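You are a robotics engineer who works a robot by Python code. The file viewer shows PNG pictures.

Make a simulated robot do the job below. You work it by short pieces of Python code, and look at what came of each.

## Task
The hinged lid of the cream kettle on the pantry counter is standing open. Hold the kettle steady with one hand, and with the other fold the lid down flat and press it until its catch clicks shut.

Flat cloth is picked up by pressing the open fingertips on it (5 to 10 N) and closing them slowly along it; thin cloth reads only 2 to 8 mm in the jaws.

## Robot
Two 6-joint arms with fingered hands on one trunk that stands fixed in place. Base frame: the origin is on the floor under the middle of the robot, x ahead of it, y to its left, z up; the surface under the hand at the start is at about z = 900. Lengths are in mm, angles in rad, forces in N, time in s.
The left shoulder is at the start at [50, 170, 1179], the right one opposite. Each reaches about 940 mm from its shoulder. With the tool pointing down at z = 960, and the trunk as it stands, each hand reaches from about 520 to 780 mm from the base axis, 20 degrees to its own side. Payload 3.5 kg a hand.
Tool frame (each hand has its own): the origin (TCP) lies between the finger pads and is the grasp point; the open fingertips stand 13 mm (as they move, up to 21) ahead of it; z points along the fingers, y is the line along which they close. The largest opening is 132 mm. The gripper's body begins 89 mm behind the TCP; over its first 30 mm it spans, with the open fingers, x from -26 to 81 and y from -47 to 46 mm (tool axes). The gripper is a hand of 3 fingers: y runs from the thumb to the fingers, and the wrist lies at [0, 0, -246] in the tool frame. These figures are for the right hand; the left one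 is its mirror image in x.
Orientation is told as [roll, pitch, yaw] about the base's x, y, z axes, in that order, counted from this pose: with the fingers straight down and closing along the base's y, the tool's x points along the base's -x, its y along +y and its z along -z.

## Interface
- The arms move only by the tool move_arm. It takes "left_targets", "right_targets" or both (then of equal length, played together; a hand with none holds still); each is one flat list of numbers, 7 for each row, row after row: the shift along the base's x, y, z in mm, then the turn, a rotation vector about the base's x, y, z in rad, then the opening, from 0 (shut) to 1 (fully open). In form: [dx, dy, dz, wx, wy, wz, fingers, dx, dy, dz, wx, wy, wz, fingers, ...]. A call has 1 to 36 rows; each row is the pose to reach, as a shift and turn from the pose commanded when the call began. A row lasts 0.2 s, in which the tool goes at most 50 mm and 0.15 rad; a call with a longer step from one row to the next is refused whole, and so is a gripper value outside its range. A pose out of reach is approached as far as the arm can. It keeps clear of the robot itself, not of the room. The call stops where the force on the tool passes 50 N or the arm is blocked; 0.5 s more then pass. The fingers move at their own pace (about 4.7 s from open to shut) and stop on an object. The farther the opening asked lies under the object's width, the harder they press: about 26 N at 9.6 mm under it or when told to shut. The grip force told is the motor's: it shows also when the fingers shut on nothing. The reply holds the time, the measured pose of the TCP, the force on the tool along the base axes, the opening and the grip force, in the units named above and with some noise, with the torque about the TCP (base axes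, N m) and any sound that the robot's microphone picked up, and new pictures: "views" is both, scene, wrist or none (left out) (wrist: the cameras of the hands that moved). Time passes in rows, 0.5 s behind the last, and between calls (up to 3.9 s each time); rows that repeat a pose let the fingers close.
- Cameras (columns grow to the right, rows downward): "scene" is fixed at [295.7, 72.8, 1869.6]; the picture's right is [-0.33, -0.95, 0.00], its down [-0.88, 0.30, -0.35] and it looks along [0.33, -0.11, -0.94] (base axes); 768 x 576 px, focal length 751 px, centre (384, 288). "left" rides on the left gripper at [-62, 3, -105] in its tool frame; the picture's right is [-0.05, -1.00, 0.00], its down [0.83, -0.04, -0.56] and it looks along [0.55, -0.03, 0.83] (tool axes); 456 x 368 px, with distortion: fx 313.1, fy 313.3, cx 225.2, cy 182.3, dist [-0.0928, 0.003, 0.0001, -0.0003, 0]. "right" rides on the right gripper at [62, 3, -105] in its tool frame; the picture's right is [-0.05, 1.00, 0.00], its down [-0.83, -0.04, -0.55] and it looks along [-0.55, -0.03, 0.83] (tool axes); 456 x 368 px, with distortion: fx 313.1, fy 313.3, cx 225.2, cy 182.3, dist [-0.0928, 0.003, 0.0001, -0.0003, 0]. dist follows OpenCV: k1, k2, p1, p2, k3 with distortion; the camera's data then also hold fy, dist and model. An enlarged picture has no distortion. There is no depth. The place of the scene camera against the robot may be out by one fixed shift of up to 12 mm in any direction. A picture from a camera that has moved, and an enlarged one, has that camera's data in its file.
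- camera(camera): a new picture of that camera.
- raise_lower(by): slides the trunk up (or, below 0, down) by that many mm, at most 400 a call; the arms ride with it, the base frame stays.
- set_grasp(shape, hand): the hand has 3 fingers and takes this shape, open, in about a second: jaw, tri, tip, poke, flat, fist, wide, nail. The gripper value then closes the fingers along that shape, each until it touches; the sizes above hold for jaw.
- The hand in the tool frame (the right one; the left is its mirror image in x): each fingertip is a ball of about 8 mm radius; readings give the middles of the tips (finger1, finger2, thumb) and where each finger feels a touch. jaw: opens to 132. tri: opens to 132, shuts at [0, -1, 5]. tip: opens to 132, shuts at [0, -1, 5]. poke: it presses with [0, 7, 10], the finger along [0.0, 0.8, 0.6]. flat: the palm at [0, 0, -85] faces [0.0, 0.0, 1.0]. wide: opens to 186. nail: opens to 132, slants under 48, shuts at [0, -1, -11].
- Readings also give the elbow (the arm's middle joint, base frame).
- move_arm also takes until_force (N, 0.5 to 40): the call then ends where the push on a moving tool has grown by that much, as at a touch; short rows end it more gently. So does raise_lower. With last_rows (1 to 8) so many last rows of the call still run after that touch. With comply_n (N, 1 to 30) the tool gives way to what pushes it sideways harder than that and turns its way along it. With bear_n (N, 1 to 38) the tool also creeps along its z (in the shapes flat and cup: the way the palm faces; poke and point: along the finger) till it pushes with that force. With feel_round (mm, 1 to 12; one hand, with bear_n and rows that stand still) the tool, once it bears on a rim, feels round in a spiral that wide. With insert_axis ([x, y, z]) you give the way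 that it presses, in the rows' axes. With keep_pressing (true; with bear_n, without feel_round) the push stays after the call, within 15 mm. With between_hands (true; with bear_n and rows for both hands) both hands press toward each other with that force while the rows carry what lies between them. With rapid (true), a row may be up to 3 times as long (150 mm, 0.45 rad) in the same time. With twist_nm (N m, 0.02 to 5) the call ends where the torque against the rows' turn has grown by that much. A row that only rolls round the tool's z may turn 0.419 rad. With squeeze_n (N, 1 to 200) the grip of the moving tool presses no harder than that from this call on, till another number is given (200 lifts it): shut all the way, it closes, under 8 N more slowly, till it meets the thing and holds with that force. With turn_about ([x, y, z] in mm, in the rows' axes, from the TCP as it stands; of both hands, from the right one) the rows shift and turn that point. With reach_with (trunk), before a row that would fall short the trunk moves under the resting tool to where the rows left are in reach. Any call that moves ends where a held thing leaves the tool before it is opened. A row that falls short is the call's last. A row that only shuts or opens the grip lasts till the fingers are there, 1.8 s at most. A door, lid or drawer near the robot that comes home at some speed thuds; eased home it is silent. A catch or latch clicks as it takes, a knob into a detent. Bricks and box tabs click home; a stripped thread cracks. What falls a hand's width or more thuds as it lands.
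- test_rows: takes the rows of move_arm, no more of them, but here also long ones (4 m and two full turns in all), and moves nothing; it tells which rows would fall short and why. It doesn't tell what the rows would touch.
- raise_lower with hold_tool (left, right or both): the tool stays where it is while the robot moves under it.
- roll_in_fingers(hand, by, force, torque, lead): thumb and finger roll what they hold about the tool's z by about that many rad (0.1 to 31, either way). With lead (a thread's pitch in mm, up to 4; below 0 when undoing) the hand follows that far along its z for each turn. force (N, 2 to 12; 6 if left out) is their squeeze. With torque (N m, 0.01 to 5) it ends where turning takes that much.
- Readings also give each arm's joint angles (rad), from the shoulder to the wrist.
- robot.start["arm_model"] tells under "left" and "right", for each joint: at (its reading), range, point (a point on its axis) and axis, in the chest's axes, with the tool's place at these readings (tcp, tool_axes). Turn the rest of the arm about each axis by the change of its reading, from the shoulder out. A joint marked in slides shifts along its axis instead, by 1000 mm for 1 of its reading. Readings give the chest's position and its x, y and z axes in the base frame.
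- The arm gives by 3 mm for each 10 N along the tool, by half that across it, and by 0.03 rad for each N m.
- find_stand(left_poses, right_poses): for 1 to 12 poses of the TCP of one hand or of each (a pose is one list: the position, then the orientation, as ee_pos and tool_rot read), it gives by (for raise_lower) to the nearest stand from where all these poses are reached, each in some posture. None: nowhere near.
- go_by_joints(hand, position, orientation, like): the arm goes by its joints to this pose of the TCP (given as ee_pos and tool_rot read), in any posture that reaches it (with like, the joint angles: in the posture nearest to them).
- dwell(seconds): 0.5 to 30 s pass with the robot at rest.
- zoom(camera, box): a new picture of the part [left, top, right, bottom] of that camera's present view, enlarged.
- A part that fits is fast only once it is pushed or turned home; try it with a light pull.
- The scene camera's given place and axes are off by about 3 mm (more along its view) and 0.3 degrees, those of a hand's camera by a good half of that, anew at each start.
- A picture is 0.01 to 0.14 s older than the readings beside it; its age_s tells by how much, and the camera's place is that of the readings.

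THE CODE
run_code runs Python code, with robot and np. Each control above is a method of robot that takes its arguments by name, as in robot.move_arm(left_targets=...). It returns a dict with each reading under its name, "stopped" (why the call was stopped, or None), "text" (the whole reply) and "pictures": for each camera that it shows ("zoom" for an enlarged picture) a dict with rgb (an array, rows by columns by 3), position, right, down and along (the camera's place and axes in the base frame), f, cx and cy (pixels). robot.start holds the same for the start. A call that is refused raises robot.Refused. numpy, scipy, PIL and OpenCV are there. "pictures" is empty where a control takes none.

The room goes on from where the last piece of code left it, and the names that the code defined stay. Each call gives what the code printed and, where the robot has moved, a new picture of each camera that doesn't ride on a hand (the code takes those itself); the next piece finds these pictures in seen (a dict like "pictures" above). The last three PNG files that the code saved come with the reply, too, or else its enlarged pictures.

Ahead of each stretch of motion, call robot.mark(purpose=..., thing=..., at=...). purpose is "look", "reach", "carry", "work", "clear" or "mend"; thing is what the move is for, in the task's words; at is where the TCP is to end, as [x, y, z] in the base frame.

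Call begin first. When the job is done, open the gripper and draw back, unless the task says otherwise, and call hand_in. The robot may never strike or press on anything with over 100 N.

Request:
begin()

```text
The code runs in /workdir/runs/start0.
clock: 0.0
left_ee_pos: [683.3, 170.9, 1118.6]
left_tool_rot: [-0.001, 0.0, -0.001]
left_ft_force: [0.4, -0.7, -0.5]
left_ft_torque: [-0.01, 0.0, 0.0]
left_gripper_width: 131.8
left_finger_force: 0.0
left_shape: jaw
left_fingertips: [[-12.3, 73.7, 4.8], [11.7, 74.0, 4.7], [-0.4, -75.5, 3.5]]
left_joint angles: [0.0, 1.857, 0.0, 0.239, 0.0, -1.857, 1.571]
left_elbow: [584.8, 166.0, 1336.3]
right_ee_pos: [682.6, -169.8, 1078.7]
right_tool_rot: [-0.002, 0.0, -0.001]
right_ft_force: [0.3, 0.6, 0.1]
right_ft_torque: [0.0, 0.02, 0.0]
right_gripper_width: 132.0
right_finger_force: 0.0
right_shape: jaw
right_fingertips: [[11.5, 74.2, 5.0], [-11.7, 73.7, 4.7], [0.0, -75.4, 3.4]]
right_joint angles: [0.0, 1.799, 0.0, 0.229, 0.0, -1.799, -1.571]
right_elbow: [584.7, -169.6, 1306.5]
trunk travel left (down, up): [-664.0, 46.0]
chest position: [0.3, -1.6, 1179.2]
chest axes: [[1.0, 0.0, -0.0004], [0.0, 1.0, 0.0], [0.0004, 0.0, 1.0]]
at 0 s; pictures: scene
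```

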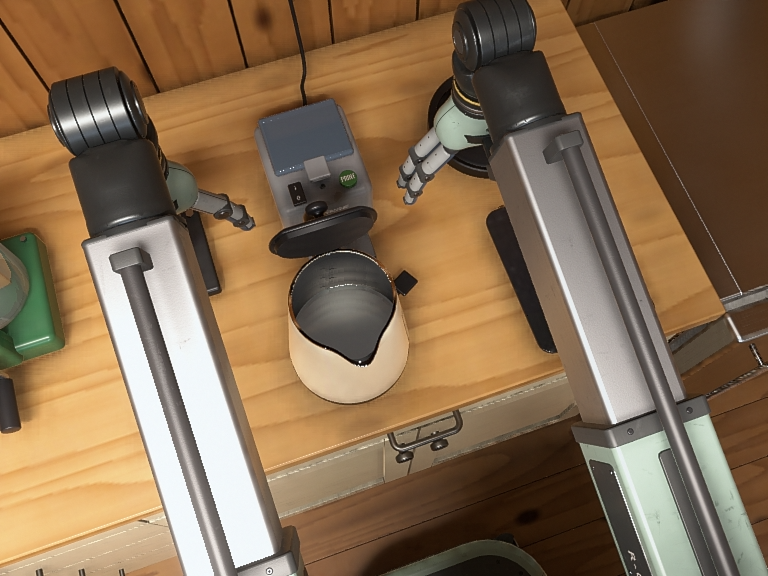

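```python
from PIL import Image
print(robot.start.keys())
print(robot.start['arm_model'])
z=robot.zoom(camera='scene',box=[240,170,460,420])
Image.fromarray(z['pictures']['zoom']['rgb']).save('z.png')
print({k:v for k,v in z['pictures']['zoom'].items() if k!='rgb'})
for c in ['left','right']:
    r=robot.camera(camera=c)
    p=r['pictures'][c]
    Image.fromarray(p['rgb']).save(c+'.png')
    print({k:v for k,v in p.items() if k!='rgb'})
```

```text
dict_keys(['stopped', 'text', 'clock', 'left_ee_pos', 'left_tool_rot', 'left_ft_force', 'left_ft_torque', 'left_gripper_width', 'left_finger_force', 'left_shape', 'left_fingertips', 'left_joint angles', 'left_elbow', 'right_ee_pos', 'right_tool_rot', 'right_ft_force', 'right_ft_torque', 'right_gripper_width', 'right_finger_force', 'right_shape', 'right_fingertips', 'right_joint angles', 'right_elbow', 'trunk travel left (down, up)', 'chest position', 'chest axes', 'pictures', 'arm_model'])
{'left': {'at': [0.0, 1.8572, 0.00017, 0.23928, 0.0, -1.8572, 1.5708], 'range': [[-1.8675, 1.8675], [0.66323, 2.40855], [0.0, 0.0], [0.0, 0.27925], [-2.86234, 2.86234], [-2.00713, 2.00713], [-3.00197, 3.00197]], 'point': [[49.6, 170.0, -129.3], [49.5, 170.0, 0.7], [337.3, 170.0, 85.6], [585.9, 170.0, 158.9], [585.9, 170.0, 158.9], [681.8, 170.0, 187.2], [681.9, 170.0, 122.2]], 'axis': [[-0.0004, 0.0, 1.0], [0.0, -1.0, 0.0], [0.0, 0.0, 0.0], [0.9592, 0.0, 0.2829], [-0.9592, 0.0, -0.2829], [0.0, -1.0, -0.0001], [-0.0004, -0.0001, 1.0]], 'slides': [False, False, False, True, False, False, False], 'tcp': [681.9, 170.0, -59.2], 'tool_axes': [[-1.0, 0.0, -0.0004], [0.0, 1.0, 0.0001], [0.0004, 0.0001, -1.0]]}, 'right': {'at': [0.0, 1.79943, 0.0, 0.22934, 0.0, -1.79943, -1.5708], 'range': [[-1.8675, 1.8675], [0.66323, 2.40855], [0.0, 0.0], [0.0, 0.27925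], [-2.86234, 2.86234], [-2.00713, 2.00713], [-3.00197, 3.00197]], 'point': [[49.6, -170.0, -129.3], [49.5, -170.0, 0.7], [341.7, -170.0, 68.8], [584.5, -170.0, 125.4], [584.5, -170.0, 125.4], [681.8, -170.0, 148.1], [681.9, -170.0, 83.1]], 'axis': [[0.0004, 0.0, -1.0], [0.0, -1.0, 0.0], [0.0, 0.0, 0.0], [0.9739, 0.0, 0.227], [0.9739, 0.0, 0.227], [0.0, -1.0, 0.0001], [0.0004, -0.0001, -1.0]], 'slides': [False, False, False, True, False, False, False], 'tcp': [681.9, -170.0, -98.2], 'tool_axes': [[-1.0, 0.0001, -0.0004], [0.0001, 1.0, -0.0001], [0.0004, -0.0001, -1.0]]}}
{'position': array([ 295.7,   72.8, 1869.6]), 'right': array([-0.3255, -0.9456,  0.    ]), 'down': array([-0.8847,  0.3045, -0.3528]), 'along': array([ 0.3336, -0.1148, -0.9357]), 'f': 1730.3, 'cx': 462.3, 'cy': 271.9, 'age_s': 0.07}
{'position': array([ 743.7,  173.2, 1222.6]), 'right': array([ 0.0521, -0.9986,  0.0011]), 'down': array([-0.8306, -0.0427,  0.5552]), 'along': array([-0.5544, -0.0298, -0.8317]), 'f': 313.1, 'cx': 225.2, 'cy': 182.3, 'fy': 313.3, 'dist': array([-0.0928,  0.003 ,  0.0001, -0.0003,  0.    ]), 'model': 'radial', 'age_s': 0.088}
{'position': array([ 620.5, -168.1, 1184.4]), 'right': array([ 0.0509,  0.9987, -0.0012]), 'down': array([ 0.8316, -0.0417,  0.5538]), 'along': array([ 0.553 , -0.0291, -0.8327]), 'f': 313.1, 'cx': 225.2, 'cy': 182.3, 'fy': 313.3, 'dist': array([-0.0928,  0.003 ,  0.0001, -0.0003,  0.    ]), 'model': 'radial', 'age_s': 0.071}
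at 0 s; pictures: z.png, left.png, right.png
```

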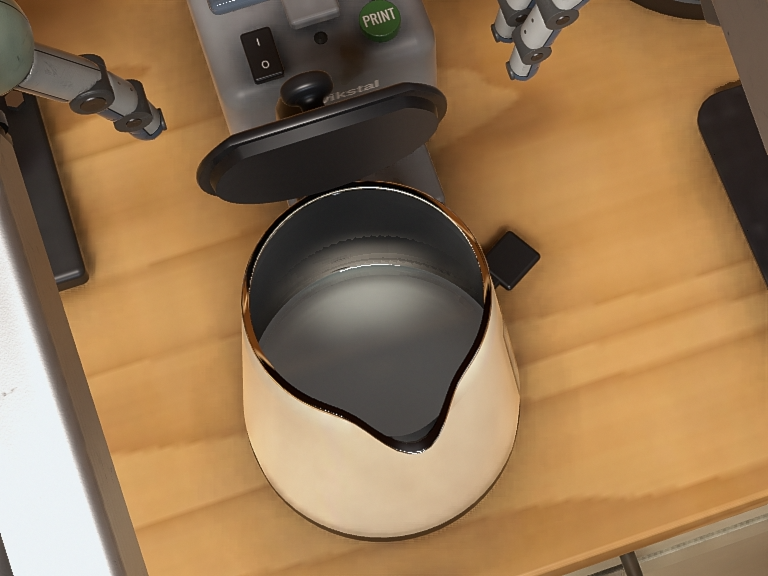

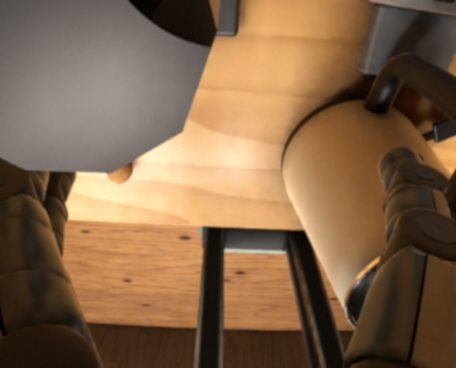

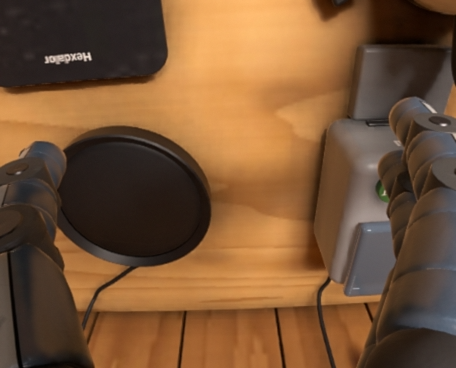

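```python
def save(p,n): Image.fromarray(p['rgb']).save(n)
Z0=z['pictures']['zoom']
a=robot.zoom(camera='scene',box=[255,175,395,295]); Z1=a['pictures']['zoom']; save(Z1,'z1.png')
b=robot.zoom(camera='left',box=[256,0,456,180]); ZL=b['pictures']['zoom']; save(ZL,'z2.png')
b=robot.zoom(camera='left',box=[256,170,456,368]); ZL2=b['pictures']['zoom']; save(ZL2,'z3.png')
for p in (Z1,ZL,ZL2): print({k:v for k,v in p.items() if k!='rgb'},p['rgb'].shape)
```

```text
{'position': array([ 295.7,   72.8, 1869.6]), 'right': array([-0.3255, -0.9456,  0.    ]), 'down': array([-0.8847,  0.3045, -0.3528]), 'along': array([ 0.3336, -0.1148, -0.9357]), 'f': 3604.7, 'cx': 667.2, 'cy': 542.4, 'age_s': 0.07} (576, 768, 3)
{'position': array([ 743.7,  173.2, 1222.6]), 'right': array([ 0.0521, -0.9986,  0.0011]), 'down': array([-0.8306, -0.0427,  0.5552]), 'along': array([-0.5544, -0.0298, -0.8317]), 'f': 584.0, 'cx': -28.9, 'cy': 376.7, 'age_s': 0.088} (373, 456, 3)
{'position': array([ 743.7,  173.2, 1222.6]), 'right': array([ 0.0521, -0.9986,  0.0011]), 'down': array([-0.8306, -0.0427,  0.5552]), 'along': array([-0.5544, -0.0298, -0.8317]), 'f': 532.6, 'cx': 13.8, 'cy': 22.1, 'age_s': 0.088} (373, 456, 3)
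at 0 s; pictures: z1.png, z2.png, z3.png
```

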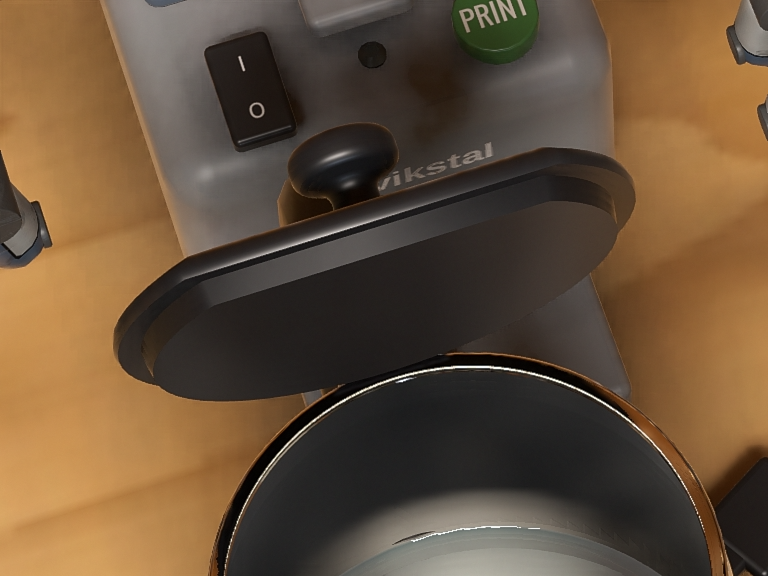

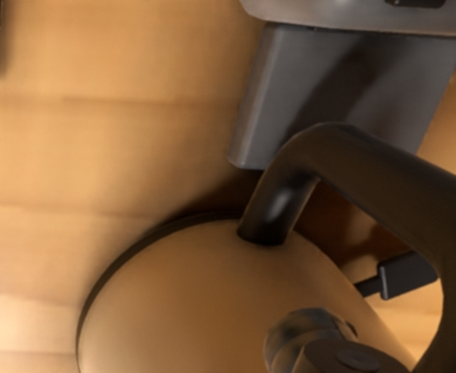

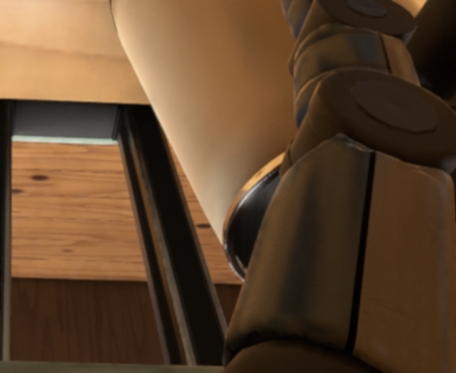

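```python
import cv2
from scipy.optimize import least_squares
def ray(p,u,v):
    if 'dist' in p:
        K=np.array([[p['f'],0,p['cx']],[0,p['fy'],p['cy']],[0,0,1]])
        x,y=cv2.undistortPoints(np.array([[[u,v]]],float),K,p['dist'])[0,0]
    else:
        x,y=(u-p['cx'])/p['f'],(v-p['cy'])/p['f']
    d=p['right']*x+p['down']*y+p['along']
    return np.array(p['position']),d/np.linalg.norm(d)
def atz(p,u,v,z):
    o,d=ray(p,u,v); return o+d*(z-o[2])/d[2]
def proj(p,P):
    P=np.atleast_2d(P)-p['position']
    x,y,w=P@p['right'],P@p['down'],P@p['along']
    x=x/w;y=y/w
    if 'dist' in p:
        k1,k2,p1,p2,k3=p['dist'];r2=x*x+y*y;s=1+k1*r2+k2*r2*r2
        x,y=x*s+2*p1*x*y+p2*(r2+2*x*x),y*s+p1*(r2+2*y*y)+2*p2*x*y
    return np.c_[x*p['f']+p['cx'],y*p.get('fy',p['f'])+p['cy']]
def fitc(P):
    P=np.array(P)[:,:2]
    s=least_squares(lambda q:np.linalg.norm(P-q[:2],axis=1)-q[2],[*P.mean(0),50])
    return s.x.round(1),np.abs(s.fun).max().round(1)
base=[(245,430),(262,475),(300,515),(340,534),(385,541),(430,532),(470,510),(500,473),(517,430)]
print(fitc([atz(Z0,u,v,900) for u,v in base]))
print(fitc([atz(ZL,u,v,900) for u,v in [(77,350),(85,305),(110,268),(150,235),(195,215),(235,211)]]))
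rim=[(242,300),(250,258),(275,222),(310,196),(370,181),(420,192),(460,219),(484,255),(492,295),(250,340)]
for zz in range(1020,1140,15): print(zz,fitc([atz(Z0,u,v,zz) for u,v in rim]), atz(Z0,415,452,zz).round(1))
```

```text
(array([578.8,  24.8,  80.2]), np.float64(0.7))
(array([567.9,  16.3,  79.8]), np.float64(0.5))
1020 (array([602.1,  19.9,  65.1]), np.float64(0.5)) [ 514.5   22.8 1020. ]
1035 (array([596.7,  20.8,  64. ]), np.float64(0.5)) [ 510.6   23.7 1035. ]
1050 (array([591.3,  21.8,  62.8]), np.float64(0.5)) [ 506.8   24.5 1050. ]
1065 (array([585.9,  22.7,  61.7]), np.float64(0.5)) [ 502.9   25.4 1065. ]
1080 (array([580.4,  23.6,  60.5]), np.float64(0.4)) [ 499.    26.3 1080. ]
1095 (array([575. ,  24.6,  59.4]), np.float64(0.4)) [ 495.2   27.2 1095. ]
1110 (array([569.6,  25.5,  58.2]), np.float64(0.4)) [ 491.3   28.1 1110. ]
1125 (array([564.2,  26.4,  57.1]), np.float64(0.4)) [ 487.4   29.  1125. ]
at 0 s; pictures: none, as the robot has not moved
```

```python
from scipy.spatial.transform import Rotation as Rot
R0=np.diag([-1.,1,-1])
def toolR(rot): return Rot.from_euler('xyz',rot).as_matrix()@R0
def tips(r,h): return np.array(r[h+'_ee_pos'])+np.array(r[h+'_fingertips'])@toolR(r[h+'_tool_rot']).T
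def overlay(p,P,n,col=(0,255,0),rad=2):
    im=p['rgb'].copy()
    for u,v in proj(p,P): 
        if abs(u)<5000 and abs(v)<5000: cv2.circle(im,(int(round(u)),int(round(v))),rad,col,-1)
    Image.fromarray(im).save(n)
TL=tips(robot.start,'left');TR=tips(robot.start,'right');print(TL,TR)
A=robot.zoom(camera='scene',box=[170,160,298,256])['pictures']['zoom']
B=robot.zoom(camera='scene',box=[360,130,488,226])['pictures']['zoom']
overlay(A,TL,'a.png');overlay(B,TR,'b.png')
print(proj(A,TL),proj(B,TR),A['f'])
C=robot.zoom(camera='right',box=[276,0,456,150])['pictures']['zoom'];save(C,'c.png')
```

```text
[[ 695.673689    244.58282631 1113.72630241]
 [ 671.6740011   244.906926   1113.82600236]
 [ 683.62449635   95.3961755  1115.17550174]] [[ 671.17419559  -95.59868549 1073.5516101 ]
 [ 694.37368459  -96.12128424 1073.8526095 ]
 [ 682.52459336 -245.20661149 1075.4508067 ]]
[[-322.07533654  576.58215446]
 [-296.54719666  692.71784617]
 [ 485.14244679  388.39099723]] [[ 331.54528036  428.16761729]
 [ 294.52150455  328.08704981]
 [1010.80543861  160.1152502 ]] 4505.9
at 0 s; pictures: a.png, b.png, c.png
```

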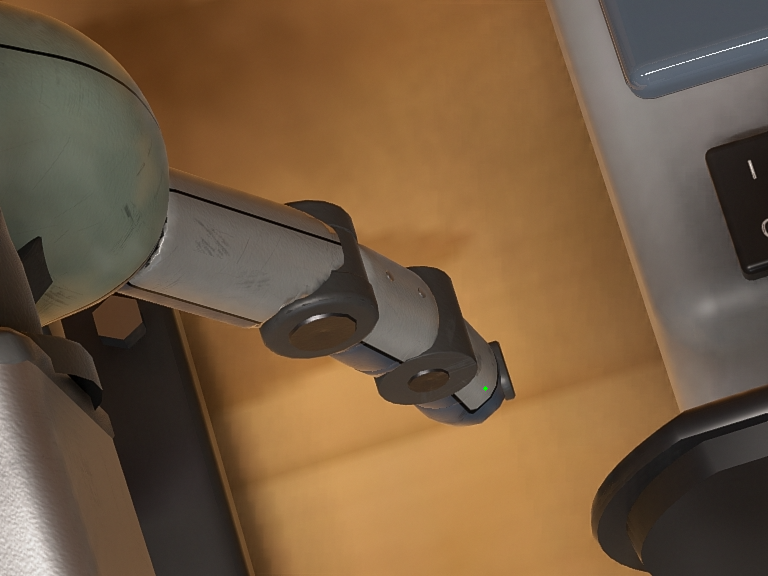

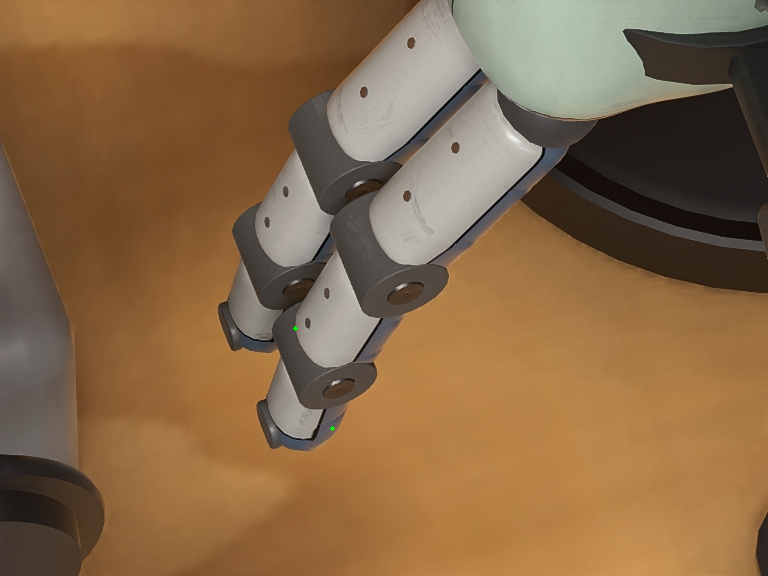

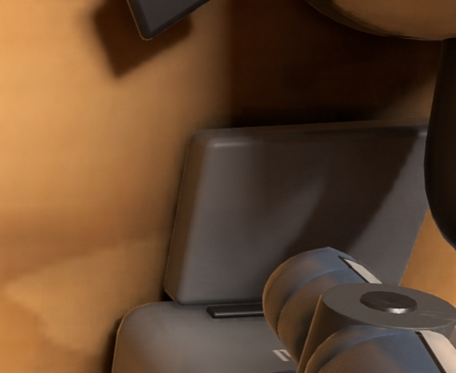

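```python
save(robot.zoom(camera='left',box=[0,0,270,220])['pictures']['zoom'],'a.png')
S2=robot.zoom(camera='scene',box=[0,150,300,450])['pictures']['zoom'];save(S2,'b.png')
r=robot.camera(camera='left');PL0=r['pictures']['left'];print(r['text'])
overlay(PL0,TL,'c.png')
PR0=robot.camera(camera='right')['pictures']['right']
S0=robot.start['pictures']['scene']
```

```text
taken
at 0 s; pictures: a.png, b.png, c.png
```

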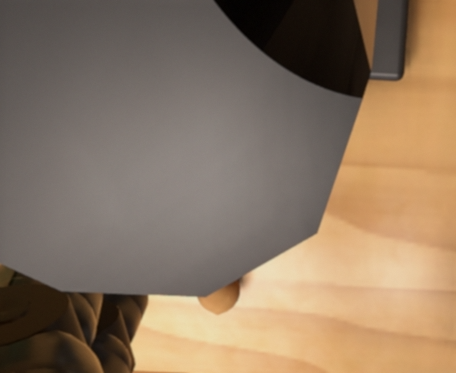

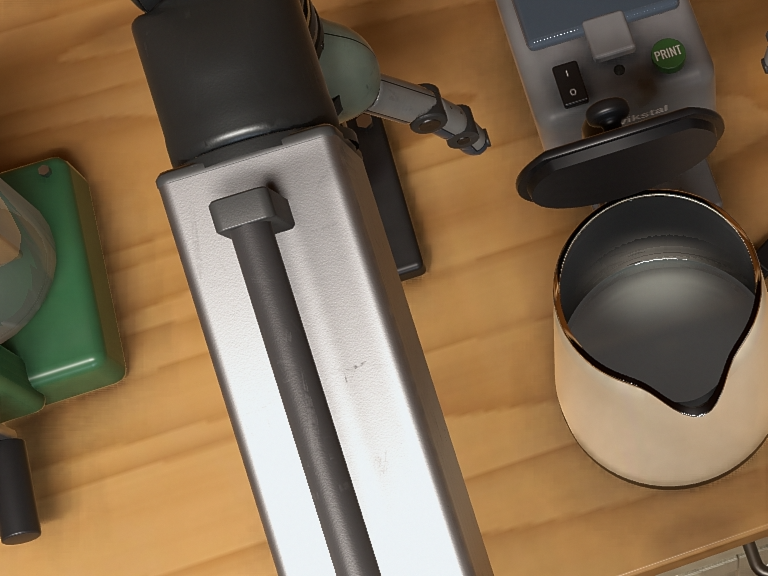

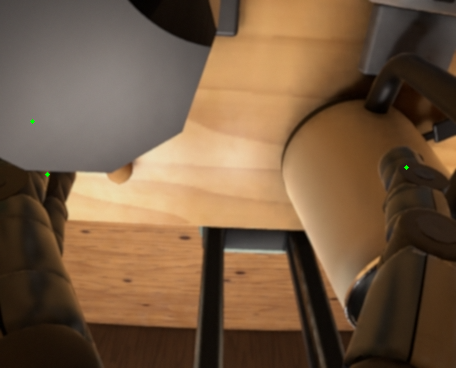

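```python
def aty(p,u,v,y):
    o,d=ray(p,u,v); return o+d*(y-o[1])/d[1]
def tri(*obs):
    A=np.zeros((3,3));b=np.zeros(3);R=[]
    for p,u,v in obs:
        o,d=ray(p,u,v);M=np.eye(3)-np.outer(d,d);A+=M;b+=M@o;R.append((o,M))
    X=np.linalg.solve(A,b)
    return X.round(1),[round(float(np.linalg.norm(M@(X-o))),1) for o,M in R]
for n,(u,v) in dict(att=(262,236),bend=(318,152),out1=(345,124),out2=(456,180),in1=(320,180),in2=(425,258),mid=(440,220)).items():
    print(n,aty(ZL,u,v,14).round(1),aty(ZL,u,v,20).round(1))
print('tray R',tri((C,195,131),(Z1,628,395)),atz(C,195,131,906),atz(Z1,628,395,906))
print('switch',tri((C,143,39),(Z0,509,231)),tri((ZL,379,263),(Z0,509,231)),tri((ZL,379,263),(Z0,483,262)))
print('black base',tri((PL0,236,33),(S2,424,270)),atz(PL0,236,33,912),atz(S2,424,270,912))
print('print',tri((PR0,385,190),(S0,348,178)))
print('screen corner',tri((PR0,360,224),(S0,354,152)),tri((PR0,346,294),(S0,334,99)))
print('counter edge',atz(PL0,100,222,900),atz(PL0,290,229,900),atz(S0,270,472,900),atz(S0,560,371,900))
for n,(u,v) in dict(knob=(343,158),top=(365,200),hinge=(395,368)).items():
    print(n,[atz(Z1,u,v,zz).round(1) for zz in (1085,1140,1200)])
print([ (atz(Z1,113,345,zz).round(1),atz(Z1,635,190,zz).round(1)) for zz in (1130,1145,1160)])
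```

```text
att [642.6  14.  925.4] [646.4  20.  936.6]
bend [690.2  14.  948.4] [692.2  20.  958.7]
out1 [704.2  14.  960.5] [705.6  20.  970.4]
out2 [ 700.1   14.  1030.7] [ 701.7   20.  1038. ]
in1 [680.4  14.  957.8] [682.7  20.  967.8]
in2 [ 674.8   14.  1034.2] [ 677.4   20.  1041.3]
mid [ 687.5   14.  1032.4] [ 689.6   20.  1039.6]
tray R (array([679.1, -52.5, 903.7]), [8.0, 8.0]) [671.22709735 -57.39012816 906.        ] [686.16740821 -49.54212711 906.        ]
switch (array([644.6, -81.5, 918.6]), [6.2, 6.2]) (array([637.6, -66.7, 926.7]), [13.4, 13.4]) (array([632.4, -54.9, 926.9]), [1.8, 1.8])
black base (array([702.7, 163.4, 920.7]), [2.4, 2.4]) [702.05743387 160.7199908  912.        ] [705.81291591 166.5425695  912.        ]
print (array([777.3, -41.9, 975. ]), [2.7, 2.7])
screen corner (array([808.5, -60.4, 981.7]), [3.2, 3.2]) (array([895. , -59.6, 989. ]), [1.7, 1.7])
counter edge [454.19989601 330.40575441 900.        ] [455.62715436  67.91532499 900.        ] [453.40726819 170.8323975  900.        ] [ 454.4079288  -228.37079825  900.        ]
knob [array([ 695.1,   18.4, 1085. ]), array([ 667.1,   22.2, 1140. ]), array([ 636.6,   26.4, 1200. ])]
top [array([ 682.6,   16.8, 1085. ]), array([ 655.5,   20.7, 1140. ]), array([ 625.9,   25. , 1200. ])]
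hinge [array([ 638.2,   23.2, 1085. ]), array([ 614.2,   26.6, 1140. ]), array([ 588. ,   30.4, 1200. ])]
[(array([ 644.4,   84. , 1130. ]), array([ 642.8,  -38.9, 1130. ])), (array([ 637.4,   83.8, 1145. ]), array([ 635.8,  -36.6, 1145. ])), (array([ 630.3,   83.6, 1160. ]), array([ 628.8,  -34.4, 1160. ]))]
at 0 s; pictures: none, as the robot has not moved
```

```python
from scipy.spatial.transform import Slerp
cmd={'left':[np.array([682.8,170.3,1118.8]),R0.copy(),1.0],'right':[np.array([682.6,-170.,1078.9]),R0.copy(),1.0]}
def sm(t): return t*t*(3-2*t)
def rows_abs(h,poses):
    p0,Ra,g0=cmd[h];out=[]
    for p,R,g in poses:
        out+= [*(np.array(p)-p0),*Rot.from_matrix(R@Ra.T).as_rotvec(),g]
    return [float(v) for v in out]
def line(a,b,n,ease=True,gfast=False):
    s=Slerp([0,1],Rot.from_matrix([a[1],b[1]]));o=[]
    for i in range(1,n+1):
        t=i/n; t=(0.5*t+0.5*sm(t)) if ease else t
        o.append([a[0]+(np.array(b[0])-a[0])*t,s(t).as_matrix(),b[2] if gfast else a[2]+(b[2]-a[2])*t])
    return o
def Rside(a,b=0):
    return Rot.from_euler('z',np.radians(b)).as_matrix()@Rot.from_euler('x',np.radians(90-a)).as_matrix()@Rot.from_euler('z',-np.pi/2).as_matrix()@R0
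RH=Rside(15);print(RH.round(2))
G=np.array([690,17,1005.])
pre=[G-RH[:,2]*105,RH,0.36]
P=line(cmd['right'],pre,18,gfast=True)
print(robot.test_rows(right_targets=rows_abs('right',P+[[G,RH,0.36]]))['text'])
```

```text
[[-0.    1.    0.  ]
 [ 0.26  0.    0.97]
 [ 0.97  0.   -0.26]]
right hand would fall short: row 6, 7, 8, 9, 10, 11, 12, 13, 14, 15, 16 (row 6: joint 3 at its end (1 is at the shoulder); short by 3.0 mm and 0.052 rad; another posture of the arm reaches the last pose; with reach_with the robot looks for a place from which the rows are in reach)
right fingertips at the last pose, as now bent (base frame): [[764.0, 25.0, 1017.0], [764.0, 19.0, 993.0], [615.0, 21.0, 1005.0]]
at 0 s; pictures: scene
```

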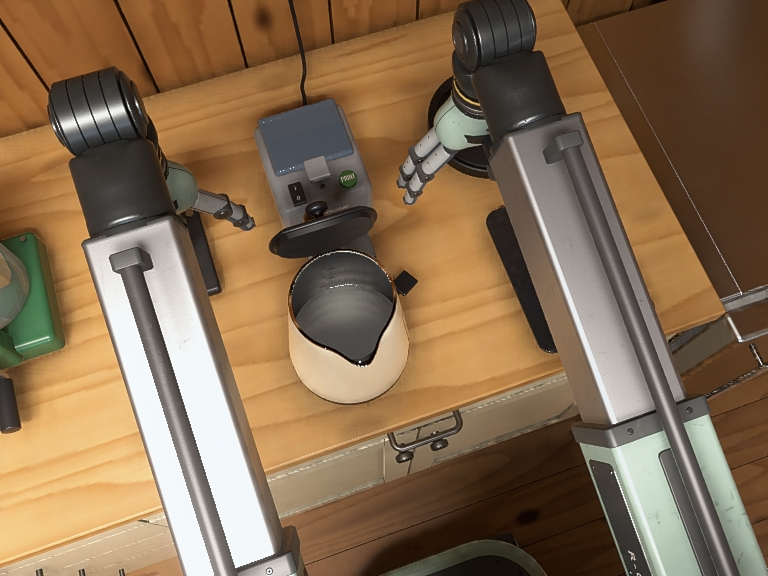

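```python
def Rx(a): return Rot.from_euler('x',a).as_matrix()
def Ry(a): return Rot.from_euler('y',a).as_matrix()
def Rz(a): return Rot.from_euler('z',a).as_matrix()
AM=robot.start['arm_model']
def fk(h,q,chest=np.array([0.3,0,1179.2])):
    m=AM[h];R=np.eye(3);t=np.zeros(3);pts=[]
    for i in range(7):
        ax=np.array(m['axis'][i]);pt=np.array(m['point'][i]);d=q[i]-m['at'][i]
        if m['slides'][i]: t=t+R@ax*1000*d
        elif np.linalg.norm(ax)>0:
            Ri=Rot.from_rotvec(ax*d).as_matrix(); t=t+R@(pt-Ri@pt); R=R@Ri
        pts.append(R@pt+t+chest)
    return R@np.array(m['tcp'])+t+chest,R@np.array(m['tool_axes']).T,pts
def ik(h,p,R,q0):
    def f(q):
        P,Rr,_=fk(h,q);return np.r_[(P-p)/300,Rot.from_matrix(Rr@R.T).as_rotvec(),q[2]]
    return least_squares(f,q0).x
n=16;P=[]
pre=[G-RH[:,2]*115,RH,0.36]
for i in range(1,n+1):
    t=i/n;t=0.6*t+0.4*sm(t)
    P.append([cmd['right'][0]+(pre[0]-cmd['right'][0])*t,Rx(np.radians(75)*t)@Rz(-np.pi/2*t)@R0,0.36])
q=np.array(AM['right']['at'])
for p,R,g in P+[[G,RH,0.36]]:
    q=ik('right',p,R,q);print(p.round(),q.round(2),fk('right',q)[2][5].round())
print([round(Rot.from_matrix(P[i+1][1]@P[i][1].T).magnitude(),3) for i in range(n-1)])
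print(robot.test_rows(right_targets=rows_abs('right',P+[[G,RH,0.36]]))['text'])
```

```text
[ 683. -167. 1077.] [ 0.02  1.79 -0.    0.23  0.06 -1.79 -1.51] [ 683. -180. 1323.]
[ 683. -163. 1075.] [ 0.04  1.79  0.    0.23  0.12 -1.79 -1.44] [ 683. -193. 1319.]
[ 684. -159. 1072.] [ 0.06  1.78 -0.    0.23  0.2  -1.79 -1.35] [ 684. -207. 1314.]
[ 684. -154. 1070.] [ 0.08  1.77 -0.    0.23  0.28 -1.78 -1.26] [ 684. -222. 1306.]
[ 685. -149. 1067.] [ 0.11  1.75  0.    0.23  0.37 -1.78 -1.16] [ 685. -237. 1296.]
[ 685. -143. 1063.] [ 0.13  1.73  0.    0.23  0.47 -1.77 -1.06] [ 685. -253. 1284.]
[ 686. -138. 1060.] [ 0.15  1.71  0.    0.23  0.56 -1.77 -0.96] [ 686. -268. 1269.]
[ 686. -132. 1057.] [ 0.17  1.68 -0.    0.23  0.66 -1.77 -0.86] [ 686. -282. 1252.]
[ 687. -126. 1054.] [ 0.19  1.65 -0.    0.23  0.75 -1.76 -0.75] [ 687. -295. 1233.]
[ 687. -121. 1050.] [ 0.21  1.62 -0.    0.23  0.84 -1.76 -0.65] [ 687. -306. 1213.]
[ 688. -115. 1047.] [ 0.22  1.59 -0.    0.23  0.93 -1.76 -0.56] [ 688. -315. 1192.]
[ 688. -110. 1044.] [ 0.23  1.56  0.    0.24  1.02 -1.76 -0.47] [ 688. -322. 1171.]
[ 689. -105. 1041.] [ 0.24  1.53  0.    0.24  1.09 -1.77 -0.38] [ 689. -326. 1150.]
[ 689. -101. 1039.] [ 0.24  1.5  -0.    0.24  1.16 -1.77 -0.31] [ 689. -330. 1131.]
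[ 690.  -97. 1037.] [ 0.25  1.47 -0.    0.24  1.22 -1.77 -0.24] [ 690. -331. 1113.]
[ 690.  -94. 1035.] [ 0.25  1.45 -0.    0.25  1.27 -1.78 -0.19] [ 690. -332. 1098.]
[ 690.   17. 1005.] [ 0.08  1.4  -0.    0.23  1.3  -1.6  -0.19] [ 690. -221. 1069.]
[0.103, 0.117, 0.129, 0.139, 0.146, 0.151, 0.153, 0.153, 0.151, 0.146, 0.139, 0.129, 0.117, 0.103, 0.086]
every row is in reach
right fingertips at the last pose, as now bent (base frame): [[764.0, 25.0, 1017.0], [764.0, 19.0, 993.0], [615.0, 21.0, 1005.0]]
at 0 s; pictures: scene
```

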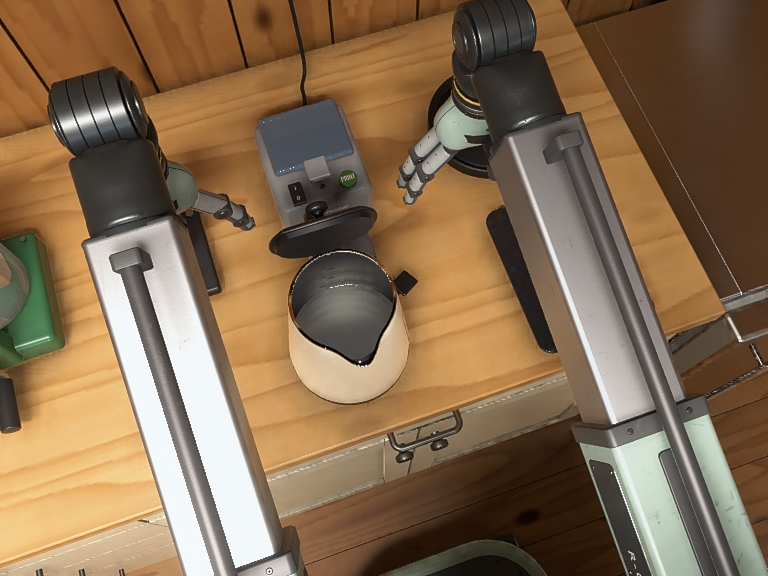

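```python
def go(h,poses,**kw):
    r=robot.move_arm(**{h+'_targets':rows_abs(h,poses)},**kw)
    if r['stopped'] is None: cmd[h]=[np.array(poses[-1][0],float),poses[-1][1],poses[-1][2]]
    else: cmd[h]=[np.array(r[h+'_ee_pos']),toolR(r[h+'_tool_rot']),poses[-1][2]]
    print(r['text']);return r
n=18;P=[]
for i in range(1,n+1):
    t=i/n;t=0.6*t+0.4*sm(t)
    P.append([cmd['right'][0]+(pre[0]-cmd['right'][0])*t,Rx(np.radians(75)*t)@Rz(-np.pi/2*t)@R0,0.36])
robot.mark(purpose='reach',thing='cream kettle (its handle)',at=G.tolist())
r=go('right',P,views='both')
PR1=r['pictures']['right'];
ZR1=robot.zoom(camera='right',box=[0,0,456,368])['pictures']['zoom']
Image.fromarray(PR1['rgb']).resize((912,736),Image.BICUBIC).save('a.png')
```

```text
clock: 4.8
left_ee_pos: [683.3, 171.0, 1118.7]
left_tool_rot: [-0.001, 0.0, -0.001]
left_ft_force: [-0.8, -0.8, 0.1]
left_ft_torque: [0.03, -0.01, 0.02]
left_gripper_width: 131.8
left_finger_force: 0.1
left_shape: jaw
left_fingertips: [[-12.3, 73.7, 4.8], [11.7, 74.0, 4.7], [-0.4, -75.5, 3.5]]
left_joint angles: [0.0, 1.857, 0.0, 0.239, 0.0, -1.857, 1.571]
left_elbow: [587.6, 169.3, 1335.6]
right_ee_pos: [690.0, -95.9, 1035.2]
right_tool_rot: [-0.002, 1.312, -1.57]
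right_ft_force: [0.0, 0.5, -0.2]
right_ft_torque: [-0.03, 0.02, 0.01]
right_gripper_width: 47.8
right_finger_force: 0.1
right_shape: jaw
right_fingertips: [[12.4, 31.0, 5.3], [-11.7, 31.6, 5.2], [0.0, -33.4, 3.8]]
right_joint angles: [0.25, 1.45, 0.0, 0.244, 1.276, -1.782, -0.185]
right_elbow: [592.1, -307.7, 1112.8]
right joints allow a turn about the tool's z of: [3.142, -2.793]
trunk travel left (down, up): [-664.0, 46.0]
chest position: [0.3, -1.8, 1179.2]
chest axes: [[1.0, 0.0, -0.0004], [0.0, 1.0, 0.0001], [0.0004, -0.0001, 1.0]]
at 5 s; pictures: scene, a.png
```

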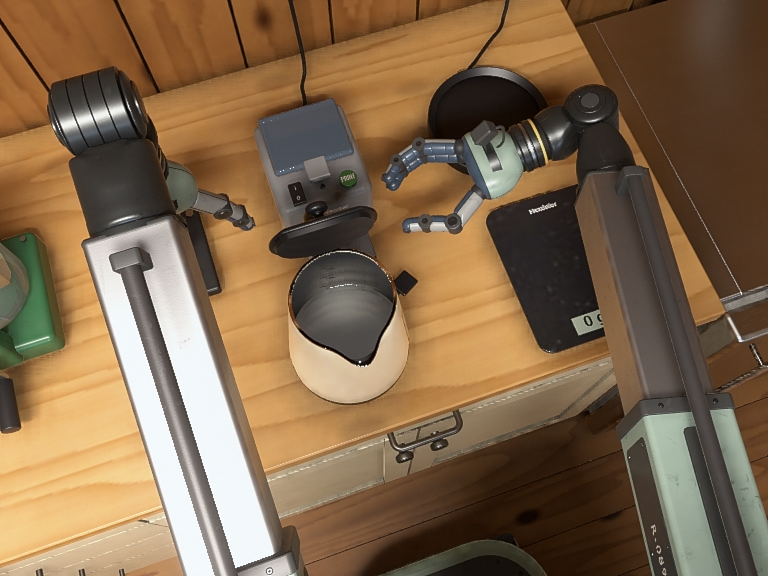

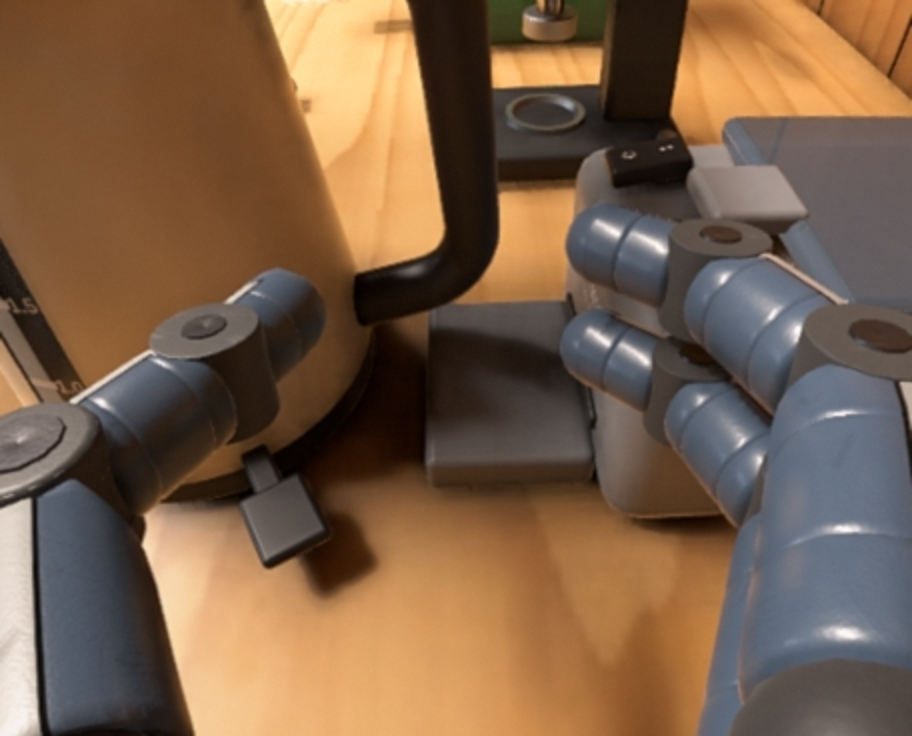

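```python
rR=r
H=robot.zoom(camera='scene',box=[370,110,560,252])['pictures']['zoom'];overlay(H,tips(rR,'right'),'a.png')
print(proj(H,tips(rR,'right')))
print('att',tri((PR1,357/2,298/2),(ZL,262,232)))
print('bend',tri((PR1,463/2,268/2),(ZL,312,152)))
for n,(u,v) in dict(i0=(410,0),o0=(490,0),i1=(430,130),o1=(496,130),i2=(442,235),o2=(498,235),b0=(265,0),b1=(305,130),b2=(345,240)).items():
    print(n,aty(PR1,u/2,v/2,14).round(1),aty(PR1,u/2,v/2,20).round(1))
print([atz(PR1,u/2,v/2,900).round(1) for u,v in [(376,340),(360,400),(320,455),(240,495),(170,502)]])
print(fitc([atz(PR1,u/2,v/2,900) for u,v in [(376,340),(360,400),(320,455),(240,495),(170,502)]]))
print('press base',[atz(PR1,u/2,v/2,915).round() for u,v in [(545,112),(500,163),(500,87),(605,120),(668,120)]])
```

```text
[[ 99.52993052 282.21445564]
 [116.72899631 311.00172002]
 [184.04301717 473.81288182]]
att (array([646.8,  21.1, 937.8]), [1.9, 1.9])
bend (array([691.5,  19.7, 953.7]), [0.4, 0.4])
i0 [ 680.1   14.  1060.3] [ 679.7   20.  1058.5]
o0 [ 703.3   14.  1059.1] [ 703.6   20.  1057.2]
i1 [ 682.9   14.  1018.8] [ 682.6   20.  1015.6]
o1 [ 705.    14.  1017.6] [ 705.4   20.  1014.4]
i2 [684.4  14.  975.2] [684.1  20.  970.7]
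o2 [705.9  14.  974. ] [706.3  20.  969.5]
b0 [ 637.9   14.  1063.4] [ 636.2   20.  1061.6]
b1 [ 641.1   14.  1021.5] [ 639.5   20.  1018.4]
b2 [646.8  14.  975.1] [645.4  20.  970.6]
[array([647.3,  32.3, 900. ]), array([642.6,  -5.2, 900. ]), array([627.8, -34.3, 900. ]), array([596.6, -52.9, 900. ]), array([567. , -55.6, 900. ])]
(array([573.5,  18.2,  74.5]), np.float64(1.6))
press base [array([752., 231., 915.]), array([717., 166., 915.]), array([724., 273., 915.]), array([791., 216., 915.]), array([834., 214., 915.])]
at 5 s; pictures: a.png
```

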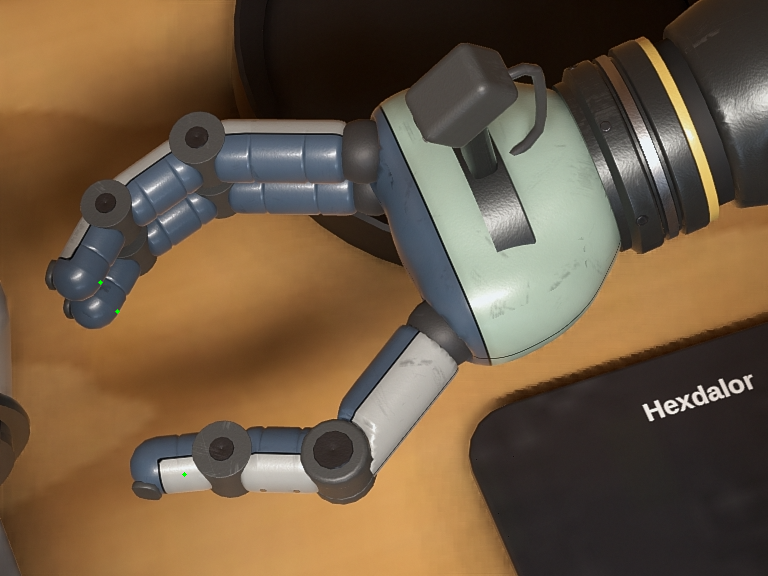

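```python
G=np.array([694.5,18.5,1014.])
robot.mark(purpose='reach',thing='cream kettle (its handle)',at=G.tolist())
r=go('right',line(cmd['right'],[G,RH,0.31],8,gfast=True),views='both')
PR2=r['pictures']['right']
Image.fromarray(PR2['rgb']).resize((912,736),Image.BICUBIC).save('a.png')
save(robot.zoom(camera='left',box=[256,0,456,180])['pictures']['zoom'],'b.png')
```

```text
clock: 7.0
left_ee_pos: [683.2, 171.2, 1118.6]
left_tool_rot: [-0.001, 0.0, -0.001]
left_ft_force: [-0.7, -0.4, 0.2]
left_ft_torque: [0.03, 0.03, 0.04]
left_gripper_width: 131.8
left_finger_force: 0.0
left_shape: jaw
left_fingertips: [[-12.3, 73.7, 4.8], [11.7, 74.0, 4.7], [-0.4, -75.5, 3.5]]
left_joint angles: [0.0, 1.857, 0.0, 0.239, 0.0, -1.857, 1.571]
left_elbow: [587.6, 169.3, 1335.6]
right_ee_pos: [694.5, 17.6, 1014.0]
right_tool_rot: [0.0, 1.312, -1.57]
right_ft_force: [-0.5, -1.2, 0.2]
right_ft_torque: [-0.01, 0.02, -0.02]
right_gripper_width: 39.7
right_finger_force: 0.2
right_shape: jaw
right_fingertips: [[12.4, 28.2, 5.6], [-12.5, 27.9, 5.6], [0.4, -28.9, 4.3]]
right_joint angles: [0.077, 1.415, 0.0, 0.234, 1.302, -1.609, -0.171]
right_elbow: [597.5, -214.1, 1090.2]
right joints allow a turn about the tool's z of: [3.142, -2.793]
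trunk travel left (down, up): [-664.0, 46.0]
chest position: [0.3, -1.6, 1179.2]
chest axes: [[1.0, 0.0, -0.0004], [0.0, 1.0, 0.0], [0.0004, 0.0, 1.0]]
at 7 s; pictures: scene, a.png, b.png
```

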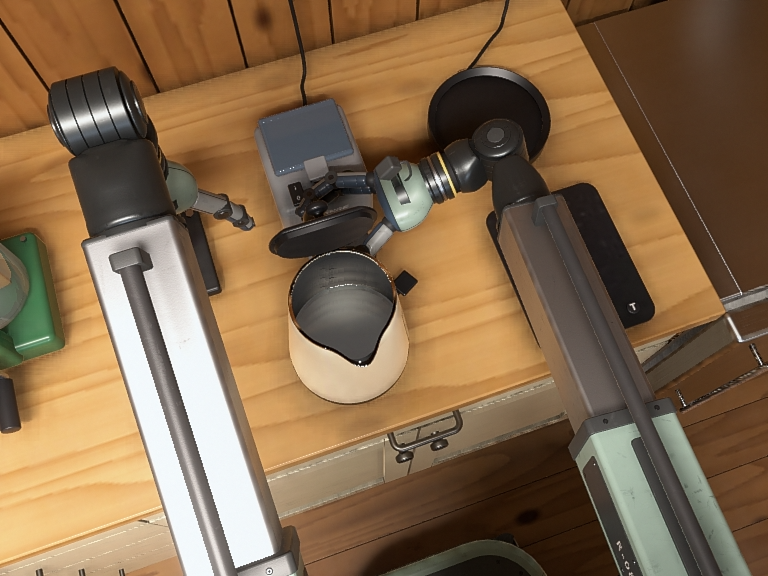

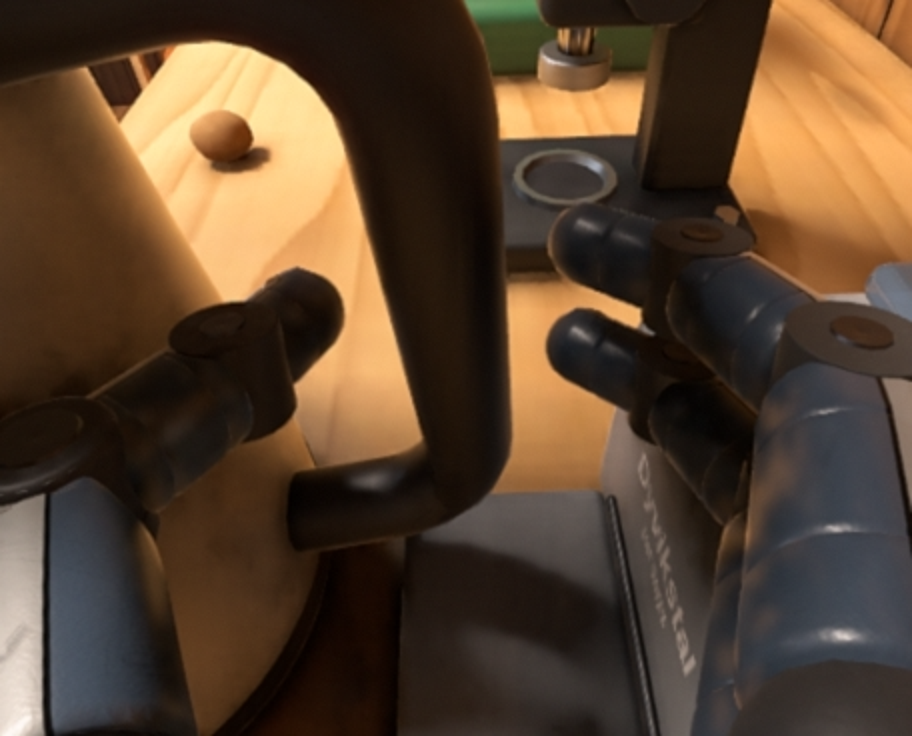

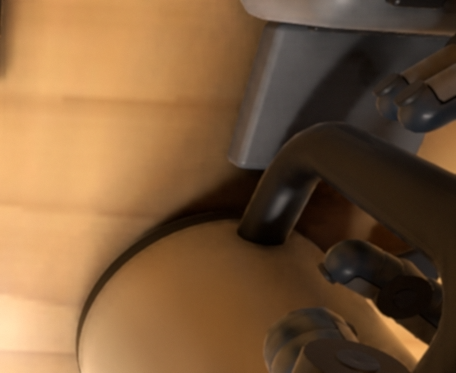

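```python
G2=G+np.array([0,2.0,-0.5])
robot.mark(purpose='work',thing='hold the cream kettle steady by its handle',at=G2.tolist())
r=go('right',[[G2,RH,0.0]]*5,squeeze_n=25,views='both')
PR3=r['pictures']['right']
Image.fromarray(PR3['rgb']).resize((912,736),Image.BICUBIC).save('a.png')
save(robot.zoom(camera='left',box=[256,0,456,180])['pictures']['zoom'],'b.png')
Z2=robot.zoom(camera='scene',box=[240,170,460,420])['pictures']['zoom'];save(Z2,'c.png')
```

```text
clock: 8.6
left_ee_pos: [682.0, 170.4, 1117.3]
left_tool_rot: [-0.001, 0.0, -0.001]
left_ft_force: [-0.6, 0.6, 0.5]
left_mean force: [-0.36, -0.02, 0.15]
left_ft_torque: [0.01, 0.0, 0.0]
left_gripper_width: 131.8
left_finger_force: 0.0
left_shape: jaw
left_fingertips: [[-12.3, 73.7, 4.8], [11.7, 74.0, 4.7], [-0.4, -75.5, 3.5]]
left_joint angles: [0.0, 1.857, 0.0, 0.239, 0.0, -1.857, 1.571]
left_elbow: [587.6, 169.3, 1335.6]
right_ee_pos: [693.8, 22.6, 1014.6]
right_tool_rot: [0.001, 1.31, -1.565]
right_ft_force: [-1.2, 3.0, -0.4]
right_mean force: [0.33, 0.6, 0.05]
right_ft_torque: [-0.04, -0.09, -0.03]
right_gripper_width: 15.4
right_finger_force: 24.6
right_shape: jaw
right_fingertips: [[11.6, 13.1, 5.5], [-11.9, 16.1, 6.3], [0.3, -17.2, 4.2]]
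right_touch: [[10.6, 8.1, 1.8], [-12.9, 10.8, 3.8], [0.3, -11.4, 1.9]]
right_joint angles: [0.072, 1.414, 0.0, 0.234, 1.302, -1.604, -0.171]
right_elbow: [598.7, -204.9, 1093.1]
right joints allow a turn about the tool's z of: [3.142, -2.793]
trunk travel left (down, up): [-664.0, 46.0]
chest position: [0.2, -1.3, 1179.2]
chest axes: [[1.0, 0.0001, -0.0004], [-0.0001, 1.0, -0.0003], [0.0004, 0.0003, 1.0]]
at 9 s; pictures: scene, a.png, b.png, c.png
```

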